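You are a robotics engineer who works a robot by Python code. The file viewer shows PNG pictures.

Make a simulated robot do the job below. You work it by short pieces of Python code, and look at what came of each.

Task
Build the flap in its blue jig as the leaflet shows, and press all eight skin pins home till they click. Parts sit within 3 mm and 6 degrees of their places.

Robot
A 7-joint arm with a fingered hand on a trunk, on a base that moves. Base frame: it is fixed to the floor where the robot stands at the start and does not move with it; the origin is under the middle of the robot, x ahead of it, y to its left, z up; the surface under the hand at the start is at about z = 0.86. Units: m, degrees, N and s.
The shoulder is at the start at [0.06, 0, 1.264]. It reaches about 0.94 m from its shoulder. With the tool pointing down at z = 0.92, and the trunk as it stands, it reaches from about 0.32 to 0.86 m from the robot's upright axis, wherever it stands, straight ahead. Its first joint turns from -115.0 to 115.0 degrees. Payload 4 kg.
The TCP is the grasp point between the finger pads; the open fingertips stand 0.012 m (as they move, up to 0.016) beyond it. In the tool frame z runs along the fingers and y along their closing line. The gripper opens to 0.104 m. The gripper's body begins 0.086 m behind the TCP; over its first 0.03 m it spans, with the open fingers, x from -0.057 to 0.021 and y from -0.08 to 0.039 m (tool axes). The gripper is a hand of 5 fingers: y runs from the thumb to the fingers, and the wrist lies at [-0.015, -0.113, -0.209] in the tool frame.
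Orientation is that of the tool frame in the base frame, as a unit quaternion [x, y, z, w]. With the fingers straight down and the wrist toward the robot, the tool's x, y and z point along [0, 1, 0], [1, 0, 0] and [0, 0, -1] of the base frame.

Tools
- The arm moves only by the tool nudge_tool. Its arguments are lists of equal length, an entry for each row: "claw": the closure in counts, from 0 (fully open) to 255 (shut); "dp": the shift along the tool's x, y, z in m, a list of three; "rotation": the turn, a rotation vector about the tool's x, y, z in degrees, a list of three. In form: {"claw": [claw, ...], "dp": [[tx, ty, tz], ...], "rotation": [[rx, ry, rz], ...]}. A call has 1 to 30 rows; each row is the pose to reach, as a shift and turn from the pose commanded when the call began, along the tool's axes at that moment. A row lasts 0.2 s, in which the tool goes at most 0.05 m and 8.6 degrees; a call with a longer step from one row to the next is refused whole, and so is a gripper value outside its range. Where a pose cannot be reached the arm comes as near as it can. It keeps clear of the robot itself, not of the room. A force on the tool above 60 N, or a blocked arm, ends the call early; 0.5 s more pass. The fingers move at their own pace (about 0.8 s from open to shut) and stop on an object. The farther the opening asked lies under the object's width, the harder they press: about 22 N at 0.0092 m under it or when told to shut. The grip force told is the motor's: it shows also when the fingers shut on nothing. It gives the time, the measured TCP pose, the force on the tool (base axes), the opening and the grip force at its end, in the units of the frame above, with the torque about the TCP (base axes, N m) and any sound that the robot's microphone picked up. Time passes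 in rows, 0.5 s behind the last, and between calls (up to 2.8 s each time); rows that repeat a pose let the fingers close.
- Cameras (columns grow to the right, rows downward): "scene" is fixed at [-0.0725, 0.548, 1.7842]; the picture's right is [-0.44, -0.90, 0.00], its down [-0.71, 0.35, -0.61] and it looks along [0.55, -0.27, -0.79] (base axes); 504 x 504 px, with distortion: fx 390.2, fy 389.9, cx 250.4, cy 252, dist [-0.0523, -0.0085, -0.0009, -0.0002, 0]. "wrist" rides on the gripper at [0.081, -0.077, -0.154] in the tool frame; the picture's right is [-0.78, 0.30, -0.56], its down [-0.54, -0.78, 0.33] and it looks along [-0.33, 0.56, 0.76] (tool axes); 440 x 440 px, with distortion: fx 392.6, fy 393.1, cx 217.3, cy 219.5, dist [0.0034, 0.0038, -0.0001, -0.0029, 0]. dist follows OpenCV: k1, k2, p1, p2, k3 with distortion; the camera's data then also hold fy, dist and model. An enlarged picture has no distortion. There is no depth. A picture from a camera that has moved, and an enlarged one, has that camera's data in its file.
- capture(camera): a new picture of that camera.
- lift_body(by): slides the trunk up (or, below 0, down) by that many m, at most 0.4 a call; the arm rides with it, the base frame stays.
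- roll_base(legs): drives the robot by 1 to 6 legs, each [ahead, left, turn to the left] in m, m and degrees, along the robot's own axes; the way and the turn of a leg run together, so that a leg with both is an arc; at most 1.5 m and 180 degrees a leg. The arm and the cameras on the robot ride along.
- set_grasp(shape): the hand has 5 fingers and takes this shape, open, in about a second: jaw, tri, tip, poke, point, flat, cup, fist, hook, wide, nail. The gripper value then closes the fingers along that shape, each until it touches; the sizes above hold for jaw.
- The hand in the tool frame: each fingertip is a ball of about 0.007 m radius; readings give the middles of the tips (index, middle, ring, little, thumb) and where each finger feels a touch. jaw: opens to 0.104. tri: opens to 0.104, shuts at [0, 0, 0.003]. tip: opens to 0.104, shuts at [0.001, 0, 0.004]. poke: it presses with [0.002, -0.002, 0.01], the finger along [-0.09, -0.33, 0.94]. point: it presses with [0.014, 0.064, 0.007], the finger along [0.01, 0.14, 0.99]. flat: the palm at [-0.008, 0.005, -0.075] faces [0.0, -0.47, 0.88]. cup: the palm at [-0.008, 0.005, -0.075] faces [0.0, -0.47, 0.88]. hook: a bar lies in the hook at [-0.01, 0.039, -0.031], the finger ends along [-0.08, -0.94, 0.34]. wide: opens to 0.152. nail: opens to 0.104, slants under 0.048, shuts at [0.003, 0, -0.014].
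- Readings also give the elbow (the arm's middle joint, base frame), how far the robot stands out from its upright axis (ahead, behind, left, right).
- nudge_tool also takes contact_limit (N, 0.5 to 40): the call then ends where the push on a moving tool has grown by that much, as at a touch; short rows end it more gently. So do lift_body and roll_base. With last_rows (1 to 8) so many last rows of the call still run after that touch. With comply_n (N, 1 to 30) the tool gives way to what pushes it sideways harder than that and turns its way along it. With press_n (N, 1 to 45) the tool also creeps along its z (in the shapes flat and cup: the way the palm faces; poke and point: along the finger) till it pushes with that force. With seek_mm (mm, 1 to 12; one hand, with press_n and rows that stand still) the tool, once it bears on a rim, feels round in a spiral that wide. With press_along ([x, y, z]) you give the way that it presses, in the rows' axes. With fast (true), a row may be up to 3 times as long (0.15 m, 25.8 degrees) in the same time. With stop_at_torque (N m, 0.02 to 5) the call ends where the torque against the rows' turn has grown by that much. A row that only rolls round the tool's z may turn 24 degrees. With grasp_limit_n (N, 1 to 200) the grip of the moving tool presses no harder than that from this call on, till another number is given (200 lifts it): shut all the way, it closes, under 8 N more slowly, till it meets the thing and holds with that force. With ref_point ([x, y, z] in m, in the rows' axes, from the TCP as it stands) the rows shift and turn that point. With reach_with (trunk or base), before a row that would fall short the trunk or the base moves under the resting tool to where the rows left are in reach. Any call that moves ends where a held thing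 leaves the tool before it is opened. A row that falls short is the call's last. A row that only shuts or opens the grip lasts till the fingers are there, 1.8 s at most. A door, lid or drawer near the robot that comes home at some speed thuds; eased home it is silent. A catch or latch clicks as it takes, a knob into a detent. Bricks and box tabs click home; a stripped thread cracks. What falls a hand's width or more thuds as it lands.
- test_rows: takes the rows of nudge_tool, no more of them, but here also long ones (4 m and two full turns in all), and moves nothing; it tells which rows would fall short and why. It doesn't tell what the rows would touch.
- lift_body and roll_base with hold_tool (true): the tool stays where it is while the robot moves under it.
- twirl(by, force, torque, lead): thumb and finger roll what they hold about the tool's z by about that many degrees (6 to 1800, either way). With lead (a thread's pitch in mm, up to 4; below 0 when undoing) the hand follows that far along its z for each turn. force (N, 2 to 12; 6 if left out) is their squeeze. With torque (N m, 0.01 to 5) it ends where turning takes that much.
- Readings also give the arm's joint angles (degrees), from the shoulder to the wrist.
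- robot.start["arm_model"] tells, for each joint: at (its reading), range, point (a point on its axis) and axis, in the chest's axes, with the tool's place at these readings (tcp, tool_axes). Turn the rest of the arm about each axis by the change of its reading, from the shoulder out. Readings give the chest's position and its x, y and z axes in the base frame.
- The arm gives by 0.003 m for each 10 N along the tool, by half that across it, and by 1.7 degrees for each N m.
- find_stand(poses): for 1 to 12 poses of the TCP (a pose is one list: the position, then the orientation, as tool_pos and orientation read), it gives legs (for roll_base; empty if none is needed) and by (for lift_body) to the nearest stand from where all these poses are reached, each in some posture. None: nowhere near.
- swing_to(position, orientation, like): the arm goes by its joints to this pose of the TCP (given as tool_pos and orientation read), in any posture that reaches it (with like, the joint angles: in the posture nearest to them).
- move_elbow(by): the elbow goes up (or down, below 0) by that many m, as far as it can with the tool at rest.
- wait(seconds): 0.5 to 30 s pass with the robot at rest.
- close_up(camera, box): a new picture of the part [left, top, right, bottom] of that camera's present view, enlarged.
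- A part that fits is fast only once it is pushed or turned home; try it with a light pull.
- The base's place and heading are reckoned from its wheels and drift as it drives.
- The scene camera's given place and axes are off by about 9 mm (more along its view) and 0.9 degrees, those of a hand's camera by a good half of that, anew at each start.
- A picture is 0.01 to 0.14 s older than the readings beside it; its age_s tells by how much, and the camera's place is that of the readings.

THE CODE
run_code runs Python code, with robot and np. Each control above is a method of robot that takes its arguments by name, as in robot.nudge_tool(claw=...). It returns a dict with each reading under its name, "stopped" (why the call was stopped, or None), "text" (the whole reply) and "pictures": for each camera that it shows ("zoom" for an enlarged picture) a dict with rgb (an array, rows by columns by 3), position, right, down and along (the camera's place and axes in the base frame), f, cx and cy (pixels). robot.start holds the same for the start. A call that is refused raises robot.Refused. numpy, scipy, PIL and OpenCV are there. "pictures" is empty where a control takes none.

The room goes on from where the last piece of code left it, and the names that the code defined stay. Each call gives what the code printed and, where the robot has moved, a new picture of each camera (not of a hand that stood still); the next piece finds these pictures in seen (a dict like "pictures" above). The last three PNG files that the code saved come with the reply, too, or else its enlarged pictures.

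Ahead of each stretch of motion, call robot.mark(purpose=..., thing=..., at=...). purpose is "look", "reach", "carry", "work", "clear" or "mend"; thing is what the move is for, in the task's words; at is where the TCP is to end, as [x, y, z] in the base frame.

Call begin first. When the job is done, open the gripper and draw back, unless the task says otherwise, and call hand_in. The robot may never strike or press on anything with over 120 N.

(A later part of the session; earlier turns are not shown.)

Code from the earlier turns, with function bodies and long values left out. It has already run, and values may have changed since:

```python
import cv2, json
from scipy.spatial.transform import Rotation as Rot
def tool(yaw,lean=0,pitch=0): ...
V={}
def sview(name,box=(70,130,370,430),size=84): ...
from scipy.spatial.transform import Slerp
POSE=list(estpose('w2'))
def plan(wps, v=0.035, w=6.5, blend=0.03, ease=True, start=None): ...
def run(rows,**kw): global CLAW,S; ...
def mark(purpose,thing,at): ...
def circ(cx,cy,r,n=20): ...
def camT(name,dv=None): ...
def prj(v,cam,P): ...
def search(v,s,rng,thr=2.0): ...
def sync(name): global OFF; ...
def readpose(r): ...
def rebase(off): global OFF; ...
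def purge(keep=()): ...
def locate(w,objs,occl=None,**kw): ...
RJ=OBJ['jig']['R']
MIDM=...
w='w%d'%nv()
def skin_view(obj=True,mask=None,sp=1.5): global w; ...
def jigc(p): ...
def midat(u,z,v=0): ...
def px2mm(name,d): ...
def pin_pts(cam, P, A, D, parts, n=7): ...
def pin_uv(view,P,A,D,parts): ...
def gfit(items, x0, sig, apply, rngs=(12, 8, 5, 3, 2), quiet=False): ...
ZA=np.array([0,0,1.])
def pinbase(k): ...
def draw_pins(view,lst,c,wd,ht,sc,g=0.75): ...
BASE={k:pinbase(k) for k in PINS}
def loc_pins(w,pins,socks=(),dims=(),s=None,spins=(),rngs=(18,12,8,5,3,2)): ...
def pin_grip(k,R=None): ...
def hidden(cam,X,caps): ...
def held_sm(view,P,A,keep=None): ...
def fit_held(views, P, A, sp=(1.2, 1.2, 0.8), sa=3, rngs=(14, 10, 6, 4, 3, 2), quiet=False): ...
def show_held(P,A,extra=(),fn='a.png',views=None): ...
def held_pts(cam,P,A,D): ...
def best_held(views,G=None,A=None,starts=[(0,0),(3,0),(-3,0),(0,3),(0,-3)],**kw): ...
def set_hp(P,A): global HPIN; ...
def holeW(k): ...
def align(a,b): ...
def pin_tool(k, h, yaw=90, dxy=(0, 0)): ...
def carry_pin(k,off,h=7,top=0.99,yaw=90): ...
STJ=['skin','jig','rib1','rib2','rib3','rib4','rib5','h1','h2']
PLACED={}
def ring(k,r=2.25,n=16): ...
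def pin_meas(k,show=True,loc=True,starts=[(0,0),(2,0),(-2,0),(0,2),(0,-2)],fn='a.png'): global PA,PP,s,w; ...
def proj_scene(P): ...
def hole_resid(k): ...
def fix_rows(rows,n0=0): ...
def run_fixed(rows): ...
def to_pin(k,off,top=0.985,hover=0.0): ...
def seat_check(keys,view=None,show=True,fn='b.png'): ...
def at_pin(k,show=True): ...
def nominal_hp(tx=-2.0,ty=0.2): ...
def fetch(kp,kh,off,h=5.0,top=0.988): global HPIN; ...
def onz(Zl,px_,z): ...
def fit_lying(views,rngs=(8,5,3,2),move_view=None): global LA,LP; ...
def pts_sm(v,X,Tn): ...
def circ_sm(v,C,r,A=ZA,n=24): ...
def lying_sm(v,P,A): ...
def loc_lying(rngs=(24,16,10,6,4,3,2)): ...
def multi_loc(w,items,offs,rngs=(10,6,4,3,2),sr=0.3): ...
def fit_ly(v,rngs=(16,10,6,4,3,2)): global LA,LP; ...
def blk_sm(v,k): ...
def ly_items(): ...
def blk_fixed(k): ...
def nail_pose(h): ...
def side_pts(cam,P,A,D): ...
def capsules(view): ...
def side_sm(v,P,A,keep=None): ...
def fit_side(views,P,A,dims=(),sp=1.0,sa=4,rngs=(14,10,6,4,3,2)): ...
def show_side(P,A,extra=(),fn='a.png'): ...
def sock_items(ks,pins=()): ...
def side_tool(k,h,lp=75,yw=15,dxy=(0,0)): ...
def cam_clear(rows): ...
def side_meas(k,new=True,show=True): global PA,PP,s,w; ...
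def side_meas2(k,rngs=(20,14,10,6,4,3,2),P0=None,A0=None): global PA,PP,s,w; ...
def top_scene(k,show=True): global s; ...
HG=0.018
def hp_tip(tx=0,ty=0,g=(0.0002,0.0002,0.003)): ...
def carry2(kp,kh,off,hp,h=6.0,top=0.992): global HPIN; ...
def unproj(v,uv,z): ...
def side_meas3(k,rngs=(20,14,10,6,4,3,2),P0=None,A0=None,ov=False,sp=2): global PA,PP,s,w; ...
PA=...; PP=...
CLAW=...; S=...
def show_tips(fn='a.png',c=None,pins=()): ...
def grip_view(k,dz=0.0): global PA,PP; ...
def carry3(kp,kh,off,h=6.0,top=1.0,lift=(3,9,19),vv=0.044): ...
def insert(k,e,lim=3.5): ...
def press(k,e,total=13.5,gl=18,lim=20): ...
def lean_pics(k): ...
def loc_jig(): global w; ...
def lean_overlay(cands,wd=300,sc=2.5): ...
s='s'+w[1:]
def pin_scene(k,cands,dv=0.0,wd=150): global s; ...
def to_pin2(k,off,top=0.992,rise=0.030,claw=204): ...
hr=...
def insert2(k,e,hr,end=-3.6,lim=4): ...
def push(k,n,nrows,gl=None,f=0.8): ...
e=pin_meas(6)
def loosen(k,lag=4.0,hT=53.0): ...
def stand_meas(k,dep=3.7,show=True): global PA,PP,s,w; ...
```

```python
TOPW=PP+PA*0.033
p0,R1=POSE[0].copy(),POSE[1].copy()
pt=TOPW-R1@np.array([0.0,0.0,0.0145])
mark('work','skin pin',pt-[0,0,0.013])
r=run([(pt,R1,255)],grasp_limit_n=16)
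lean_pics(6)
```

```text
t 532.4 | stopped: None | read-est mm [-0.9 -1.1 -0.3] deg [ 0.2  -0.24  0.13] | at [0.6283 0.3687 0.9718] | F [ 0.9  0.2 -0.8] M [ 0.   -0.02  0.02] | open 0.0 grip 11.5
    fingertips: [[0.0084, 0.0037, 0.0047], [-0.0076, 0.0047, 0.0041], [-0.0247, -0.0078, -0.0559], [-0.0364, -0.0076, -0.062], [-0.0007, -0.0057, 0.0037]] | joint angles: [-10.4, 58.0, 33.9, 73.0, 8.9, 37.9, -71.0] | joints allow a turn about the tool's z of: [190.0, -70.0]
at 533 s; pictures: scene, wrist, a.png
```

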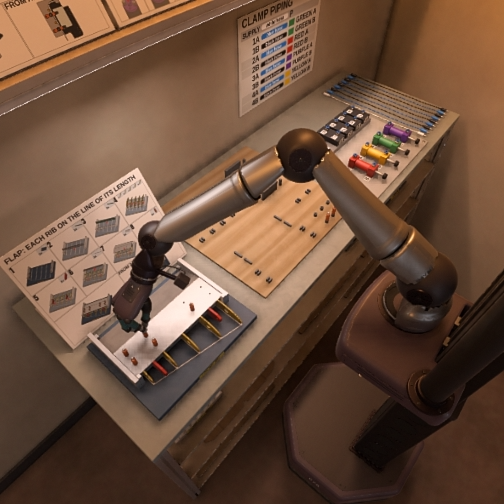

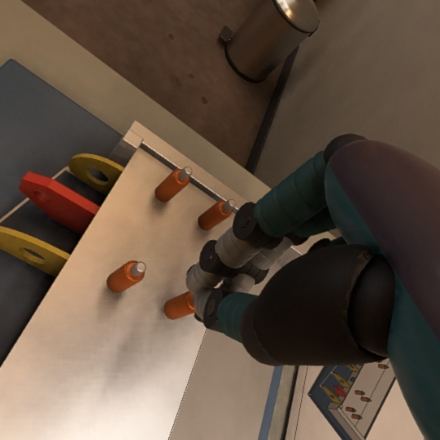

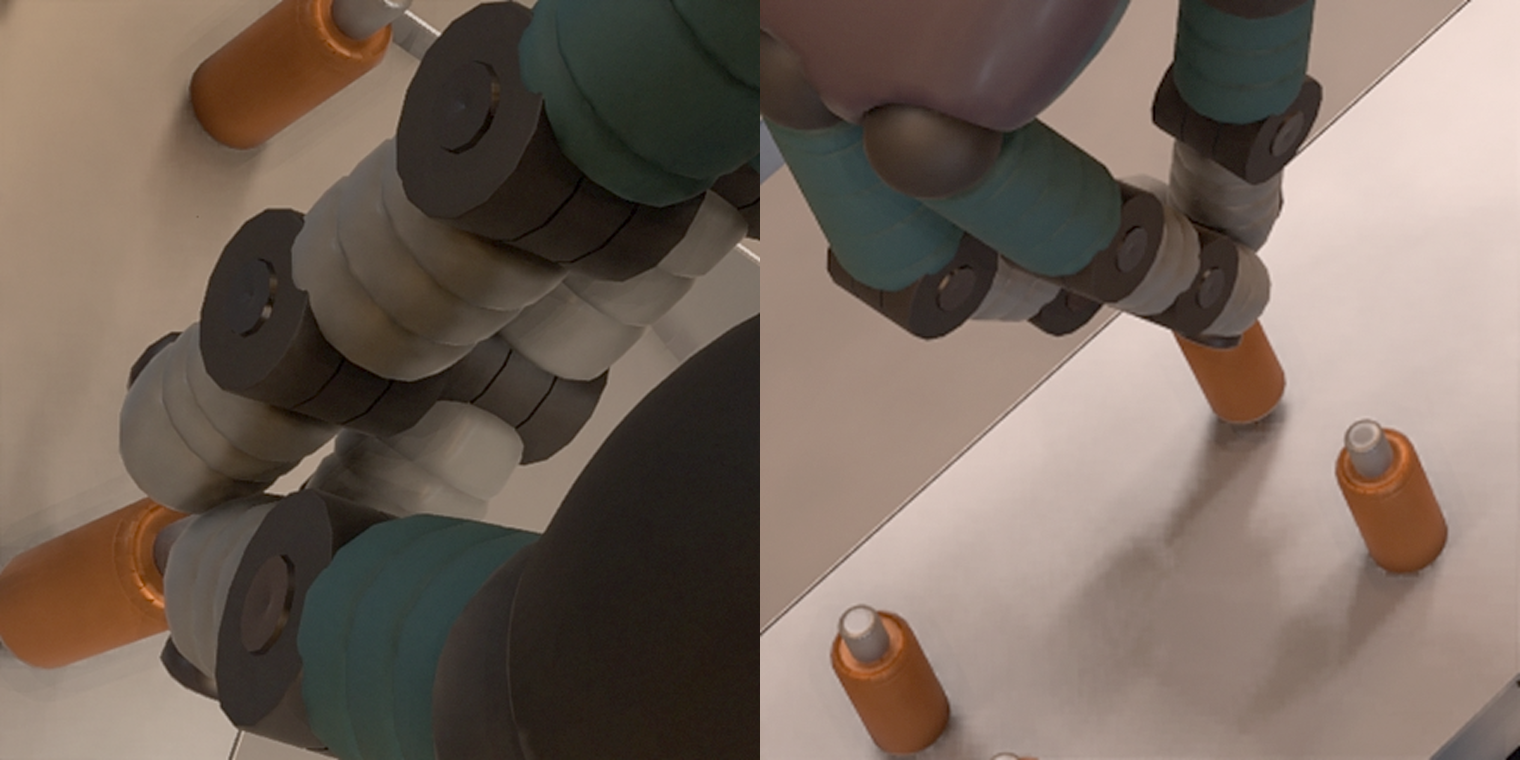

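```python
def beak_press(k,aim=(-0.3,-2.0),n=14,nrows=8):
    p0,R1=POSE[0].copy(),POSE[1].copy(); t_=R1.T@(TOPW-p0)*1000; print('top in tool',t_.round(2))
    pt=TOPW-R1@np.array([aim[0],aim[1],11.8])/1000
    mark('work','skin pin',pt-[0,0,0.011])
    r=run([((p0+pt)/2+np.r_[(pt-p0)[:2]*0.4,0],R1,255),(pt,R1,255)])
    lat=(holeW(k)-TOPW)*np.array([1,1,0])*0.5
    return run([(pt+lat*min(max(i-1,0)/3,1),R1,255) for i in range(nrows)],press_n=n,press_along=(R1.T@(-RJ[:,2])).tolist())
PLACED[6]=holeW(6)+[0,0,0.003]; loc_jig(); del PLACED[6]
r=beak_press(6)
pin_scene(6,[(0,0,6),(0,0,9.3)],dv=-0.0004); lean_pics(6)
```

```text
w204/skin 362/390 0.40  w204/jig 124/213 0.63  w204/rib1 71/125 0.32  w204/rib3 33/71 0.68  w204/h1 103/129 0.39
w204 corr [-4.2  3.  -1.7] [-0.24  0.14 -0.08] sd [0.09 0.12 0.13]
 score 0.88 tool vs plan mm [0.42 0.54 0.27] deg [-0.03 -0.02 -0.03]
top in tool [-0.44  0.6  14.44]
t 533.6 | stopped: None | read-est mm [0.7 0.4 0.7] deg [ 0.22 -0.22  0.16] | at [0.6279 0.3707 0.9691] | F [0.4 0.4 0.3] M [ 0.01 -0.02  0.  ] | open 0.0 grip 16.3
    fingertips: [[0.0099, 0.0031, 0.0042], [-0.008, 0.0027, 0.0026], [-0.025, -0.0049, -0.0632], [-0.037, -0.0059, -0.069], [0.0006, -0.001, 0.002]] | joint angles: [-10.7, 58.4, 33.8, 72.6, 8.8, 37.7, -70.9] | joints allow a turn about the tool's z of: [180.0, -70.0]
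t 535.9 | stopped: None | read-est mm [0. 0. 0.] deg [0. 0. 0.] | at [0.6299 0.3689 0.955 ] | F [-0.2 -4.8  7.7] M [ 0.01 -0.02 -0.02] | open 0.0 grip 15.8
    mean force: [0.96, -2.78, 8.24] | fingertips: [[0.0078, -0.0038, 0.0024], [-0.0096, -0.0085, -0.002], [-0.0256, -0.0051, -0.0659], [-0.0369, -0.0055, -0.0695], [0.0008, 0.009, -0.0022]] | joint angles: [-10.7, 60.2, 33.7, 72.3, 8.6, 36.5, -71.7] | joints allow a turn about the tool's z of: [190.0, -70.0] | heard: snap
at 537 s; pictures: scene, wrist, b.png, a.png
```

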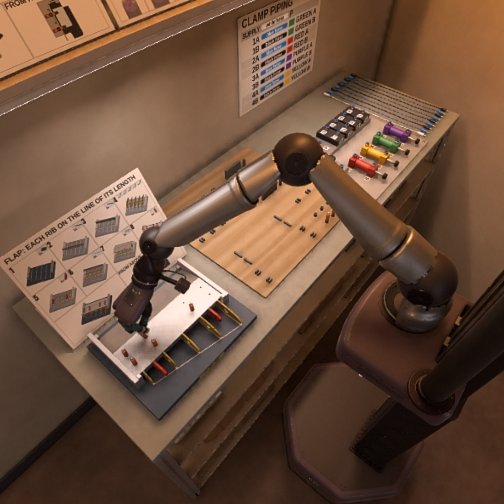

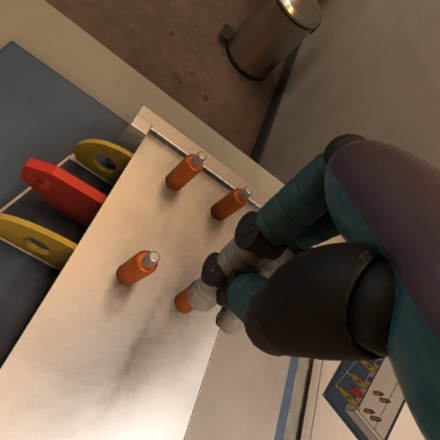

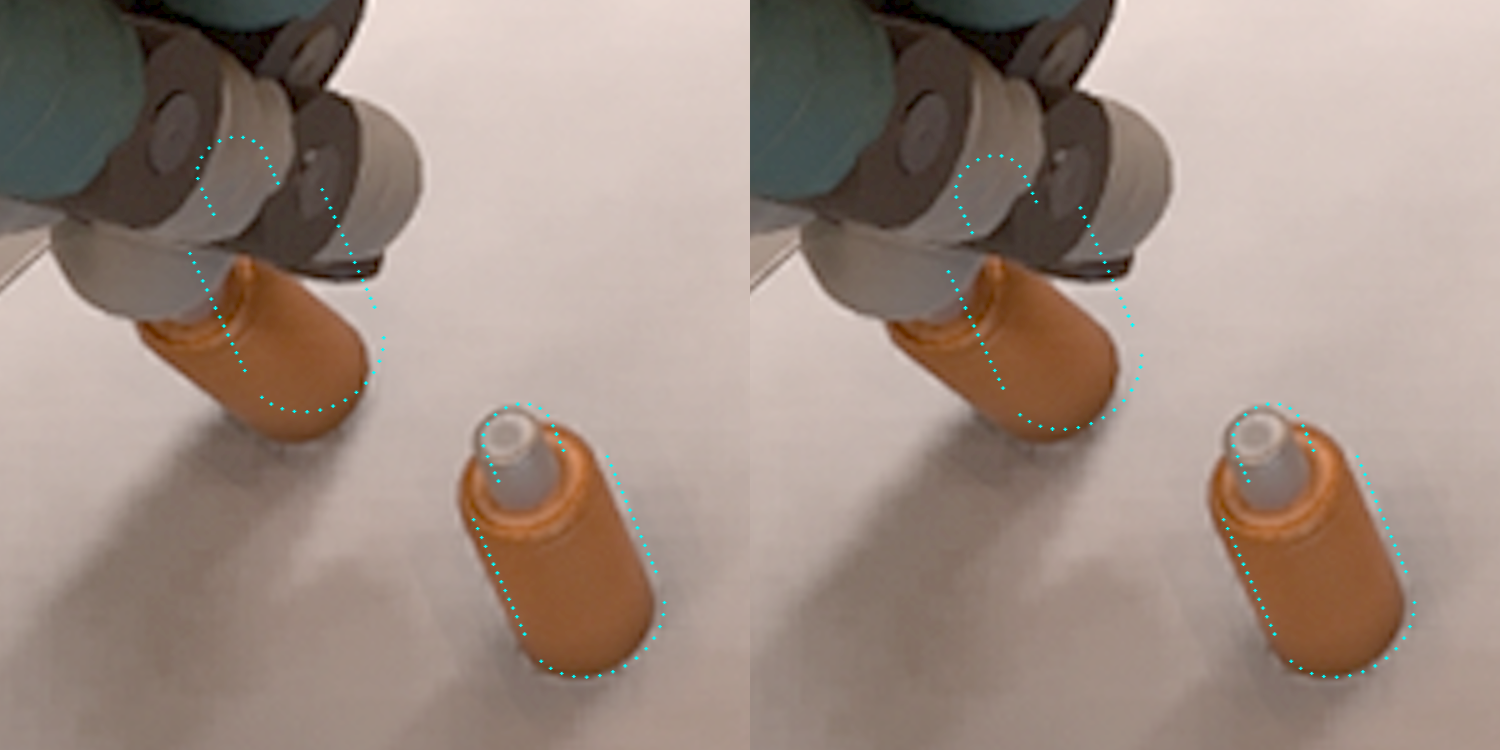

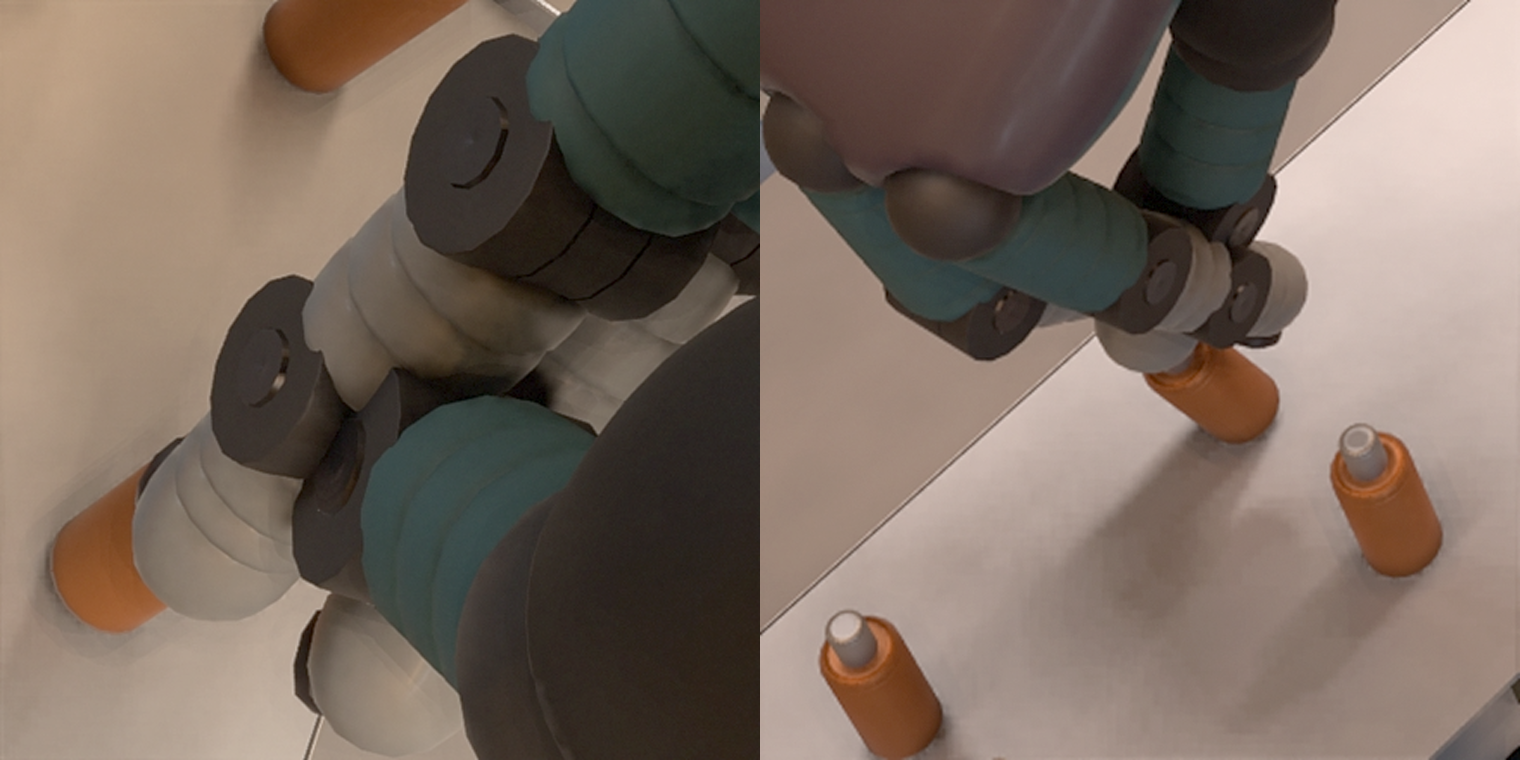

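```python
p0,R1=POSE[0].copy(),POSE[1].copy()
mark('clear','skin pin',p0+[0,0,0.02])
rows=[(p0+np.array([0,-dv,dz])/1000,R1,255) for dv,dz in ((1.5,2),(3.5,5),(5,9),(5.5,15),(5.5,22),(5.5,27))]
r=run(rows,grasp_limit_n=4)
pin_scene(6,[(0,0,6),(0,0,9.3)],dv=-0.0004); lean_pics(6)
```

```text
t 538.5 | stopped: None | read-est mm [-1.   1.  -2.5] deg [-0.11  0.02  0.11] | at [0.6299 0.3634 0.982 ] | F [0.1 0.  0.2] M [-0.   -0.03  0.01] | open 0.0 grip 3.6
    fingertips: [[0.0089, -0.0015, 0.0027], [-0.0098, -0.0072, -0.002], [-0.0244, -0.0073, -0.0584], [-0.0358, -0.0084, -0.0641], [0.0002, 0.007, -0.0012]] | joint angles: [-9.8, 57.2, 34.2, 73.3, 8.8, 38.6, -70.8] | joints allow a turn about the tool's z of: [190.0, -70.0]
at 539 s; pictures: scene, wrist, b.png, a.png
```

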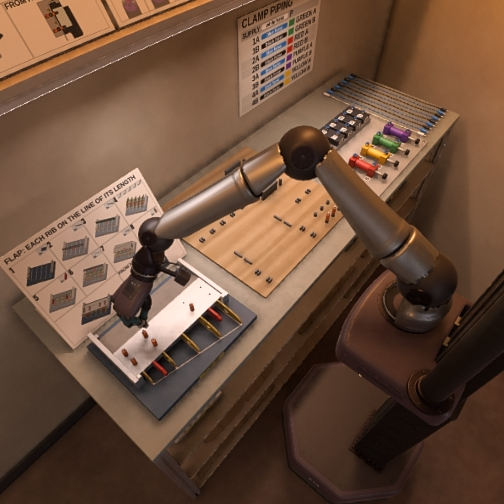

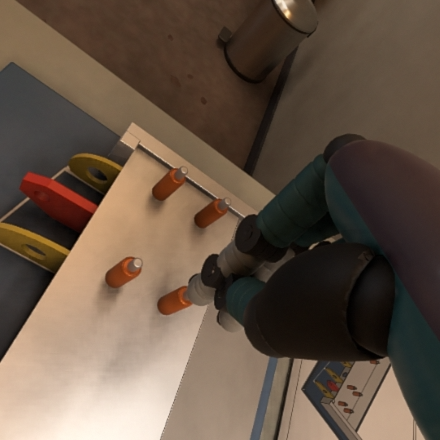

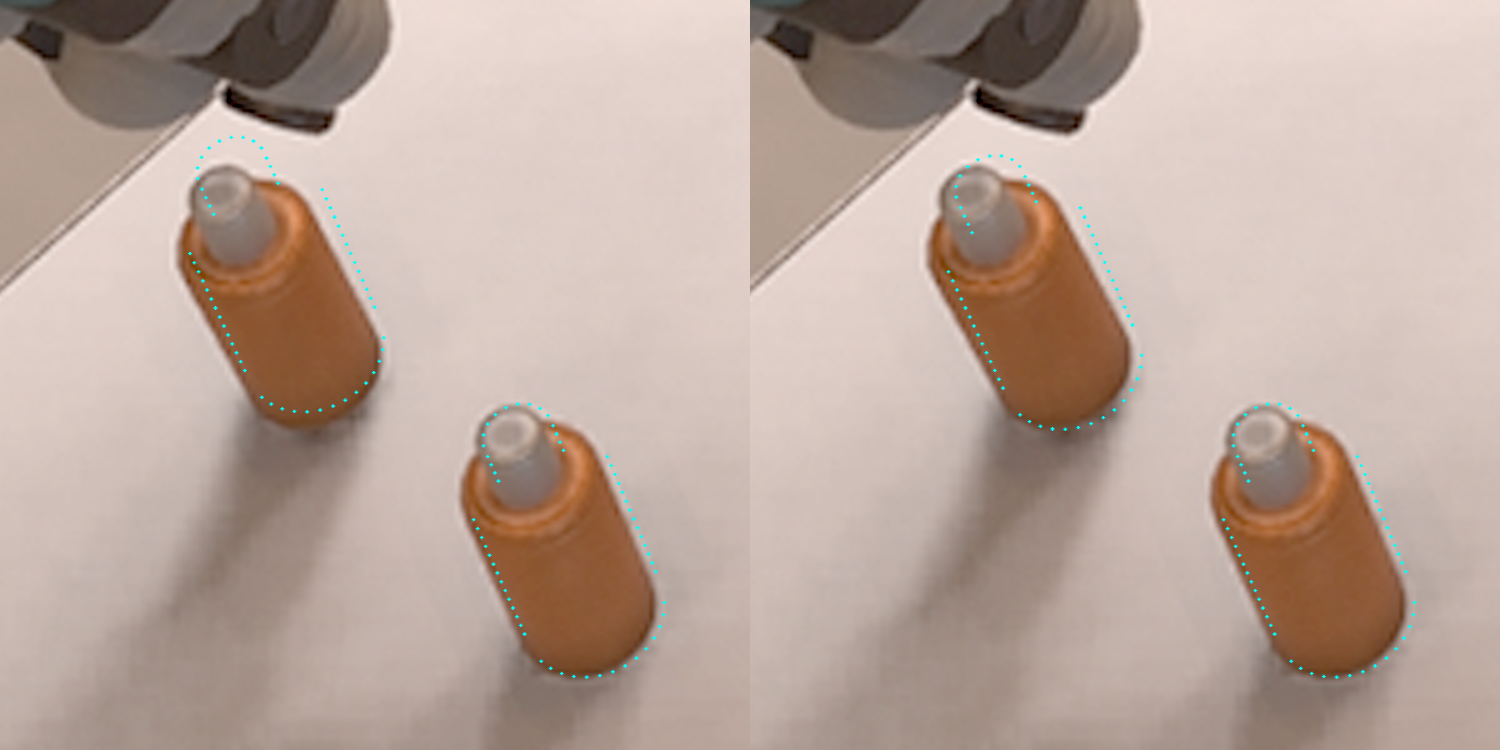

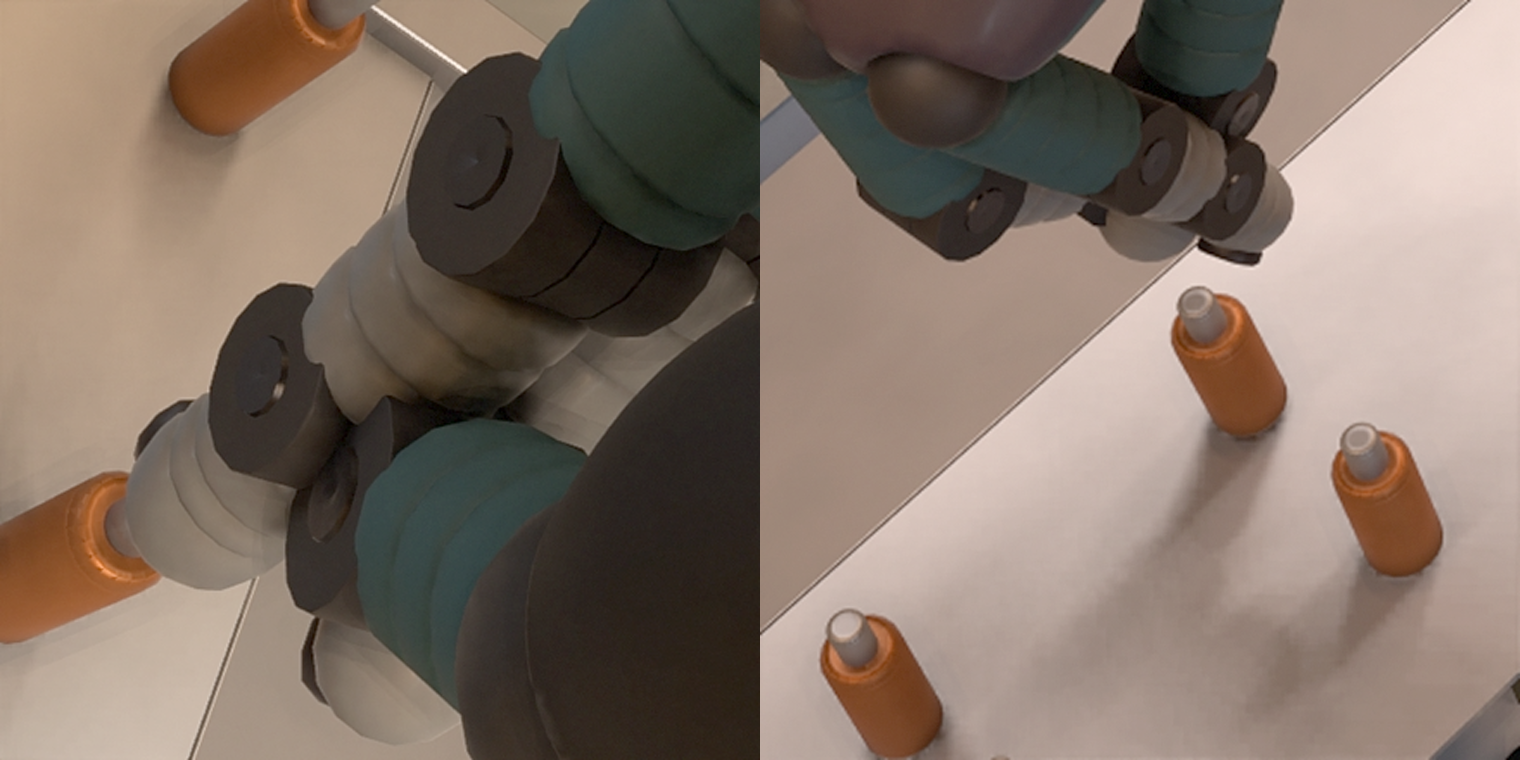

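```python
PLACED[6]=holeW(6)
p0,R1=POSE[0].copy(),POSE[1].copy()
r=run([(p0+[0,-0.001,0.005],R1,235),(p0+[0,-0.004,0.011],R1,204),(p0+[0,-0.01,0.016],R1,204)],grasp_limit_n=10)
seat_check([3,2,1,7,6])
```

```text
t 542.3 | stopped: None | read-est mm [-0.6  0.8 -3.2] deg [-0.11  0.02  0.11] | at [0.6299 0.3534 0.998 ] | F [ 0.4 -0.1  0.2] M [ 0.01 -0.02 -0.01] | open 0.0201 grip 0.1
    fingertips: [[0.0091, 0.0177, 0.0045], [-0.0093, 0.0176, 0.0039], [-0.0254, -0.007, -0.0545], [-0.0367, -0.0081, -0.0618], [0.0001, -0.0192, 0.0031]] | joint angles: [-8.4, 55.2, 34.7, 74.3, 9.0, 39.8, -70.8] | joints allow a turn about the tool's z of: [190.0, -80.0]
(18, 130) base rel hole [0.06 0.2  0.83] tilt [-0.6  0.3]
(18, 65) base rel hole [0.06 0.13 0.75] tilt [-0.2  0. ]
(18, -65) base rel hole [0.13 0.17 1.08] tilt [-1.2  0.4]
(52, 130) base rel hole [0.02 0.04 0.51] tilt [-0.1 -0.5]
(52, 65) base rel hole [0.11 0.25 1.39] tilt [-1.5 -0. ]
at 542 s; pictures: scene, wrist, b.png
```

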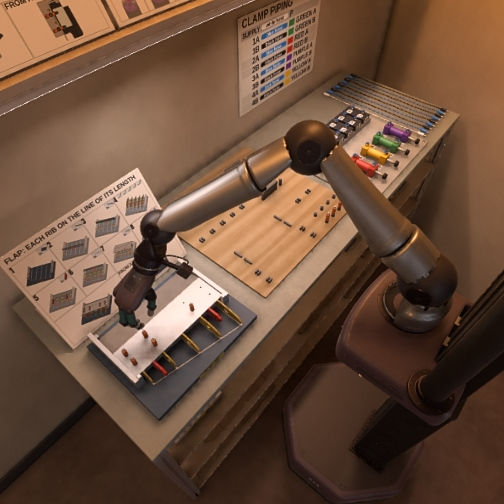

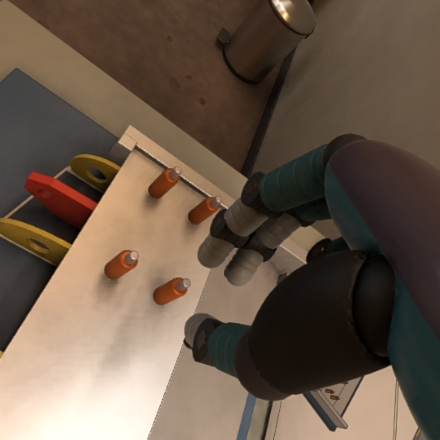

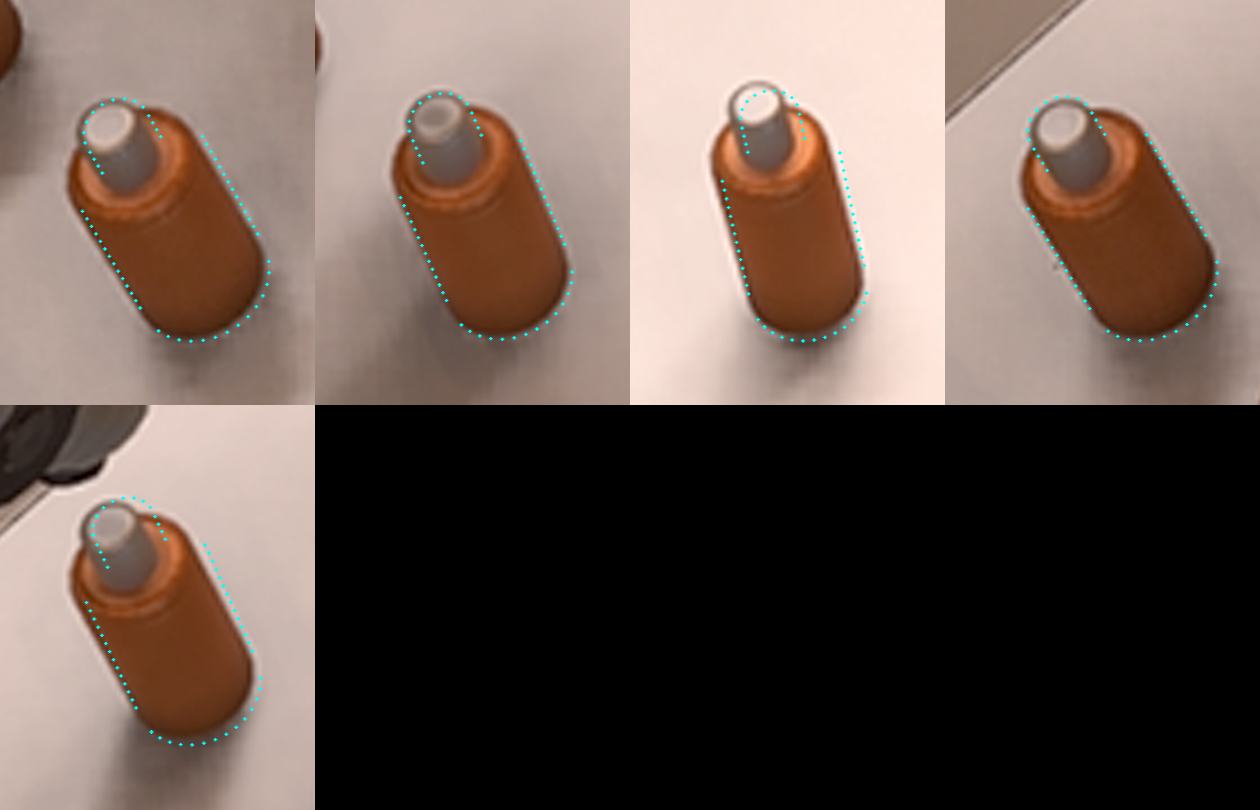

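```python
def to_pin3(k,off,top=0.996,rise=None,claw=204):
    rebase(off); p0,Rt=POSE[0].copy(),POSE[1].copy(); pg,Rp=pin_grip(k); sl_=Slerp([0,1],Rot.from_matrix(np.array([Rt,Rp])))
    mark('reach','skin pin',pg)
    d=pg-p0; d[2]=0; d/=np.linalg.norm(d)
    W_=([(p0+[0,0,rise],Rt,claw,0.017)] if rise else [])+[(np.r_[(p0+d*0.05)[:2],top],sl_(0.04).as_matrix(),claw,0.035),(np.r_[(pg-d*0.05)[:2],0.966],sl_(0.97).as_matrix(),claw),(np.r_[pg[:2],0.938],Rp,claw,0.032),(pg,Rp,claw,0.012)]
    rows=plan(W_,v=0.047,w=7,blend=0.035); print(len(rows),[(round(float(np.linalg.norm((x[0]-p0)[:2])*1000)),round(float(x[0][2]*1000)),x[2]) for x in rows[:6]],[(round(float(np.linalg.norm((x[0]-pg)[:2])*1000)),round(float(x[0][2]*1000))) for x in rows[-8:]])
    r=run_fixed(rows)
    if not r['stopped']: at_pin(k); print('pin in hand',(POSE[1].T@(BASE[k]+ZA*HG-POSE[0])*1000).round(2))
    return r
r=to_pin3('p7',np.array([0.0033,-0.002,-0.0027]),top=1.0)
```

```text
22 [(17, 998, 204), (52, 1000, 204), (96, 998, 204), (141, 995, 204), (186, 993, 204), (232, 990, 204)] [(96, 968), (53, 965), (24, 951), (1, 937), (0, 925), (0, 913), (0, 904), (0, 900)]
landing error removed mm [-1.5  2.  -2.6]
t 547.9 | stopped: None | read-est mm [-2.4  1.3 -4.2] deg [ 0.1   0.06 -0.13] | at [ 0.5179 -0.3781  0.9028] | F [-0.4  0.1 -0.4] M [-0.02 -0.   -0.01] | open 0.0201 grip 0.1
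    fingertips: [[0.0091, 0.0177, 0.0045], [-0.0093, 0.0176, 0.0039], [-0.0254, -0.007, -0.0545], [-0.0367, -0.0081, -0.0618], [0.0001, -0.0192, 0.0031]] | joint angles: [82.7, 54.6, 34.9, 101.8, 24.4, 13.4, -88.5] | joints allow a turn about the tool's z of: [360.0, -160.0]
   lands read-est [-0.9 -0.7 -1.6]
gfit inliers 316/325 med 0.22
tool vs plan [-1.36 -0.56 -1.3 ] [ 0.18 -0.01 -0.1 ] sd [0.05 0.02 0.12] {}
OFF [ 0.0025 -0.002  -0.0023] off the grip pose [-1.4 -0.6 -1.3]
pin in hand [1.15 3.06 2.21]
at 548 s; pictures: scene, wrist, a.png
```

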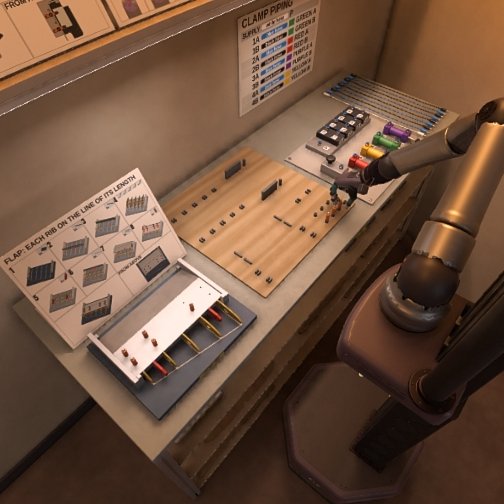

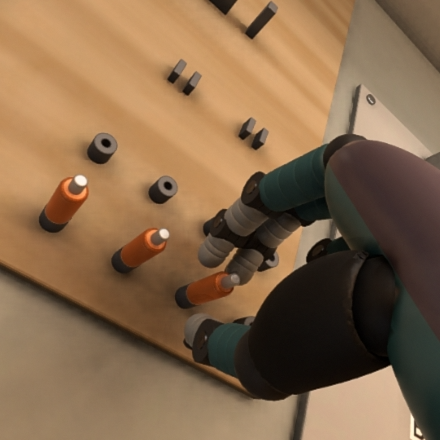

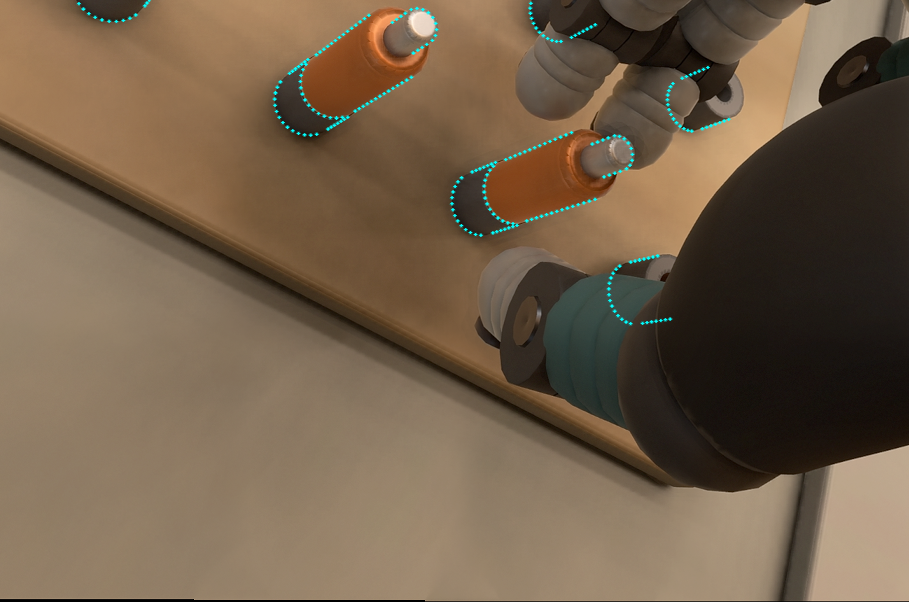

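```python
def centre_close(k,gain=0.7):
    GP_=np.array([0.0004,0.0015,0.0035])
    for it in range(2):
        q=POSE[1].T@(BASE[k]+ZA*HG-POSE[0]); d=q-GP_
        if abs(d[0])<0.00055 and abs(d[1])<0.0009 and abs(d[2])<0.0015: break
        r=run([(POSE[0]+POSE[1]@d*gain,tool(0),216)]); at_pin(k,show=False); print('pin in hand',(POSE[1].T@(BASE[k]+ZA*HG-POSE[0])*1000).round(2))
    d=POSE[1].T@(BASE[k]+ZA*HG-POSE[0])-GP_
    assert abs(d[0])<0.0008 and abs(d[1])<0.0012
    r=run([(POSE[0].copy(),POSE[1].copy(),255)],grasp_limit_n=5); grip_view(k); return r
r=centre_close('p7')
```

```text
t 548.8 | stopped: None | read-est mm [-0.8  0.3  0.7] deg [ 0.1   0.06 -0.13] | at [ 0.5161 -0.3762  0.8998] | F [0.6 0.6 0. ] M [ 0.03  0.02 -0.01] | open 0.0179 grip 7.8
    fingertips: [[0.0079, 0.0138, 0.0032], [-0.0087, 0.0124, 0.0022], [-0.0255, -0.0066, -0.0588], [-0.035, -0.0079, -0.0647], [0.0015, -0.0068, -0.0005]] | touch: [[0.0043, 0.0093, 0.0014], [-0.0058, 0.0093, 0.0012], -, -, [0.0, -0.0002, 0.0009]] | joint angles: [82.6, 54.4, 34.9, 101.8, 24.4, 13.4, -88.3] | joints allow a turn about the tool's z of: [360.0, -160.0]
gfit inliers 286/293 med 0.22
tool vs plan [0.09 0.61 0.2 ] [ 0.19  0.1  -0.08] sd [0.07 0.03 0.13] {}
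OFF [ 0.0031 -0.0022 -0.0022] off the grip pose [-0.2  0.6 -0.2]
pin in hand [0.01 1.89 3.31]
t 549.6 | stopped: None | read-est mm [-0.5 -0.7  1.1] deg [-0.1  -0.04 -0.05] | at [ 0.5162 -0.3756  0.9   ] | F [-0.5  0.5  1.2] M [-0.03  0.    0.02] | open 0.0115 grip 4.9
    mean force: [-0.21, 0.15, 1.08] | fingertips: [[0.0079, 0.0138, 0.0032], [-0.0088, 0.0123, 0.0032], [-0.0249, -0.0053, -0.0649], [-0.0362, -0.0066, -0.0702], [0.0013, -0.0078, 0.001]] | touch: [[0.0037, 0.0078, 0.003], [-0.0047, 0.0088, 0.0031], -, -, [0.0003, -0.0012, 0.0015]] | joint angles: [82.6, 54.4, 34.9, 101.8, 24.4, 13.4, -88.3] | joints allow a turn about the tool's z of: [360.0, -160.0]
gfit inliers 262/268 med 0.21
tool vs plan [-0.14 -0.16  0.56] [-0.02 -0.05 -0.02] sd [0.07 0.03 0.15] {}
off the grip pose [-0.3  0.4  0.4]
(0, 0) [0.56] grip pt [0.8  1.53 3.13] tilt [ 0.9 -0.9] tip [ 0.34  1.97 31.13]
(0, 3) [0.57] grip pt [0.79 1.54 3.15] tilt [ 0.9 -0.8] tip [ 0.32  1.94 31.14]
(3, 0) [0.56] grip pt [0.77 1.55 3.16] tilt [ 0.7 -1. ] tip [ 0.4   2.02 31.16]
(-3, 0) [0.51] grip pt [0.78 2.14 3.02] tilt [ 2.7 -1.8] tip [-0.51  3.04 30.97]
(0, -3) [0.52] grip pt [0.63 1.91 3.02] tilt [ 1.9 -2.8] tip [-0.29  3.27 30.97]
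base rel socket [-0.25  0.37  0.72] [-0.8  0.8]
at 550 s; pictures: scene, wrist, a.png
```

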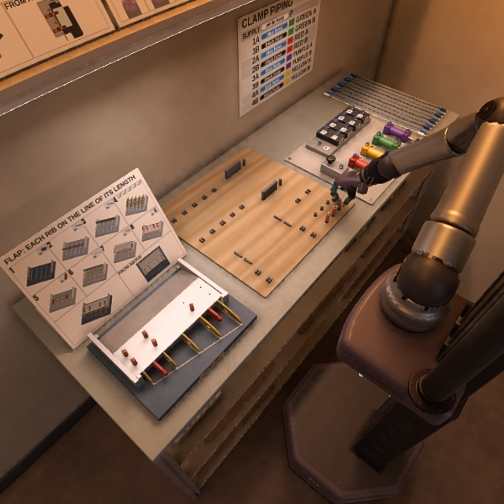

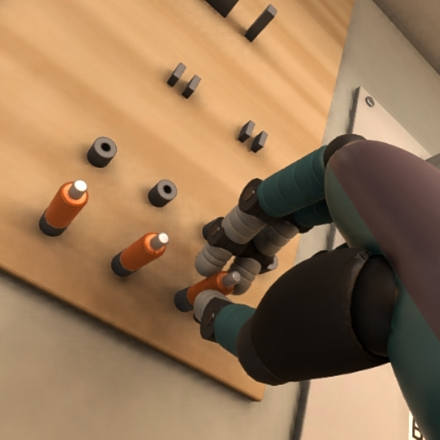

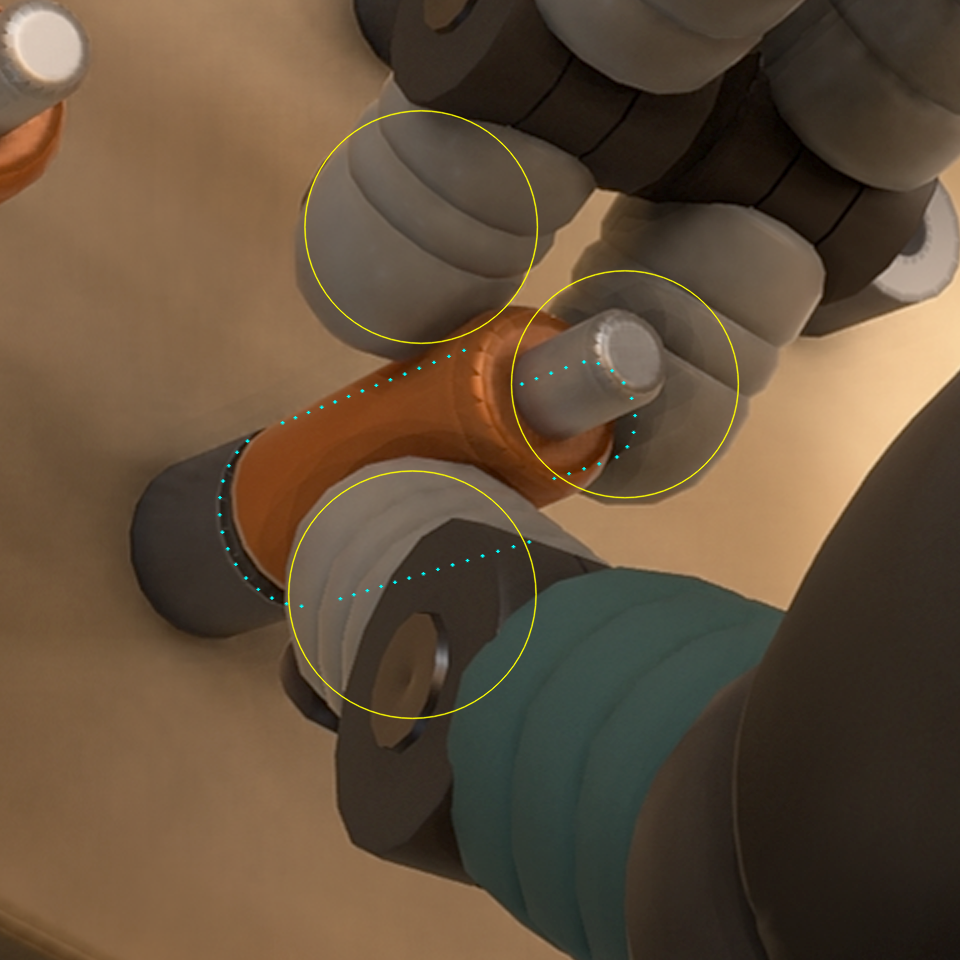

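```python
mark('mend','skin pin',POSE[0])
r=run([(POSE[0].copy(),POSE[1].copy(),200)])
at_pin('p7',show=False); print('pin in hand',(POSE[1].T@(BASE['p7']+ZA*HG-POSE[0])*1000).round(2)); show_tips(pins=[(BASE['p7'],ZA)])
```

```text
t 551.1 | stopped: None | read-est mm [-0.2 -0.5  0.1] deg [-0.08  0.01 -0.03] | at [ 0.5161 -0.3758  0.9005] | F [-0.3 -0.2  0.1] M [-0.01 -0.02  0.02] | open 0.0231 grip 0.1
    mean force: [-0.15, -0.16, 0.25] | fingertips: [[0.009, 0.0184, 0.0036], [-0.0088, 0.0188, 0.0042], [-0.0241, -0.0069, -0.0571], [-0.0357, -0.0079, -0.0614], [-0.0003, -0.0189, 0.0038]] | joint angles: [82.6, 54.4, 34.9, 101.8, 24.4, 13.4, -88.3] | joints allow a turn about the tool's z of: [360.0, -160.0]
gfit inliers 303/328 med 0.34
tool vs plan [ 0.06 -0.01 -0.37] [0.02 0.02 0.  ] sd [0.06 0.03 0.12] {}
OFF [ 0.003  -0.0022 -0.002 ] off the grip pose [-0.3  0.4 -0. ]
pin in hand [0.18 1.97 3.49]
at 551 s; pictures: scene, wrist, a.png
```

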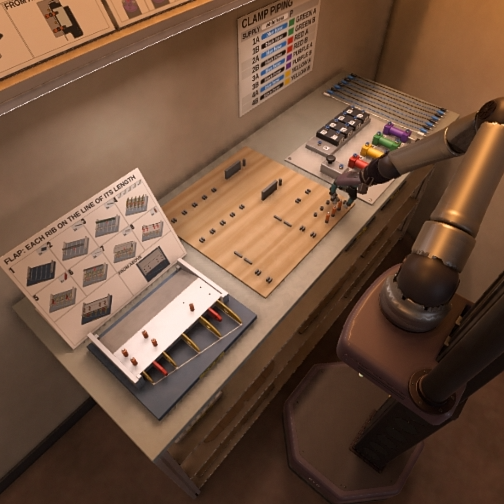

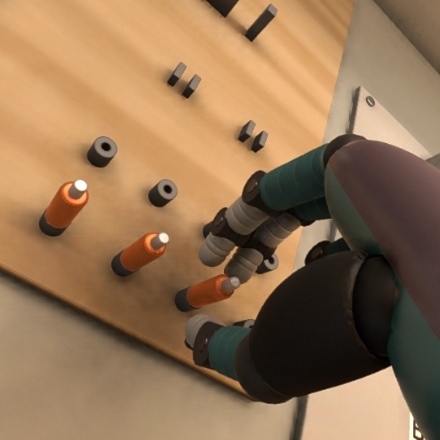

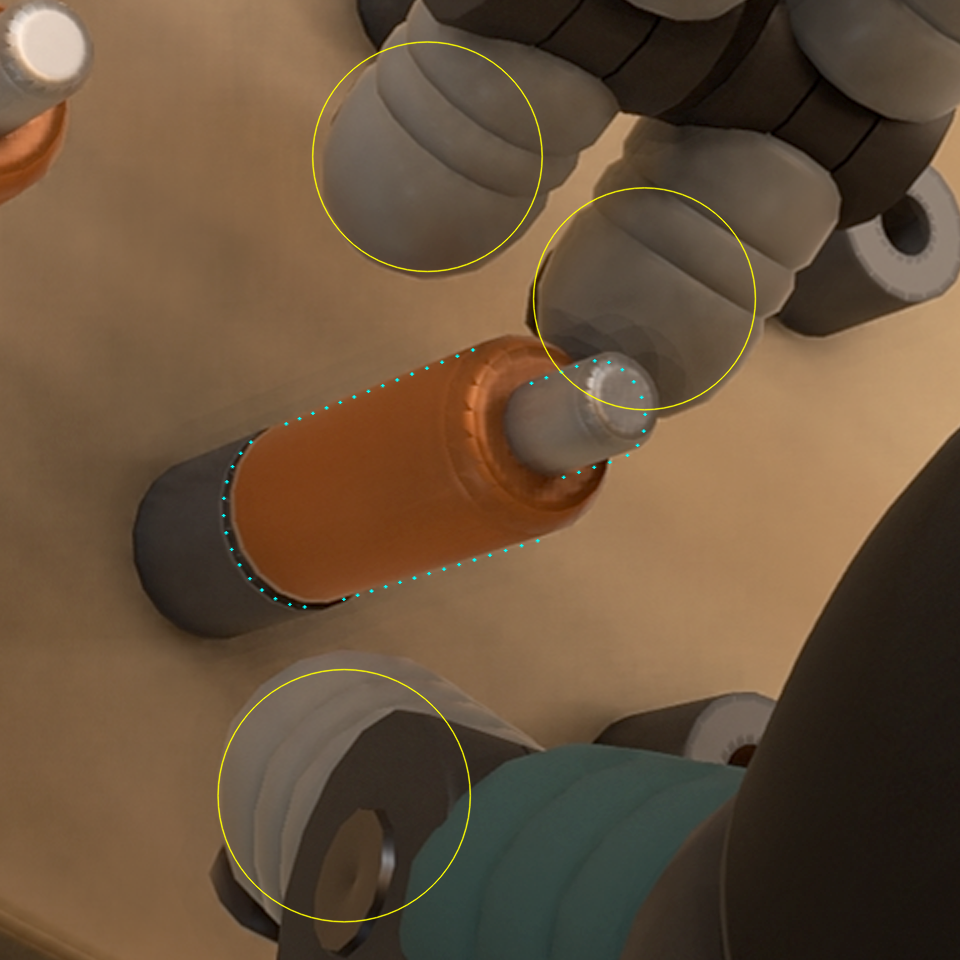

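```python
pt=POSE[0]+np.array([0.0009,-0.0004,0])
r=run([(pt,POSE[1].copy(),204),(pt,POSE[1].copy(),255)],grasp_limit_n=5); grip_view('p7')
```

```text
t 552.8 | stopped: None | read-est mm [0.3 0.1 2. ] deg [-0.09 -0.01 -0.03] | at [ 0.517  -0.3762  0.9002] | F [ 0.4 -0.1  0.8] M [-0.02  0.01  0.01] | open 0.0042 grip 3.3
    fingertips: [[0.0081, 0.0099, 0.0045], [-0.0088, 0.0074, 0.0038], [-0.0254, -0.0075, -0.059], [-0.0359, -0.0082, -0.0656], [0.0, -0.0099, 0.0028]] | touch: [[0.0049, 0.0047, 0.0039], [-0.0041, 0.0041, 0.004], -, -, [0.0014, -0.0039, 0.0037]] | joint angles: [82.3, 54.4, 34.8, 101.6, 24.4, 13.5, -88.1] | joints allow a turn about the tool's z of: [360.0, -160.0]
gfit inliers 256/267 med 0.22
tool vs plan [0.5  0.12 0.13] [-0.01 -0.02  0.01] sd [0.07 0.03 0.15] {}
off the grip pose [1.1 0.1 0.1]
(0, 0) [0.92] grip pt [0.77 0.97 3.23] tilt [0.5 1.3] tip [ 0.51  0.35 31.22]
(0, 3) [0.91] grip pt [0.75 0.99 3.27] tilt [0.5 1.3] tip [ 0.52  0.37 31.26]
(3, 0) [0.89] grip pt [0.74 0.99 3.28] tilt [0.4 1.2] tip [ 0.52  0.39 31.27]
(-3, 0) [0.91] grip pt [0.78 0.95 3.21] tilt [0.6 1.2] tip [ 0.51  0.34 31.2 ]
(0, -3) [0.91] grip pt [0.78 0.95 3.21] tilt [0.5 1.2] tip [ 0.51  0.35 31.2 ]
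base rel socket [-0.01  0.21  0.4 ] [1.3 0.3]
at 553 s; pictures: scene, wrist, a.png
```

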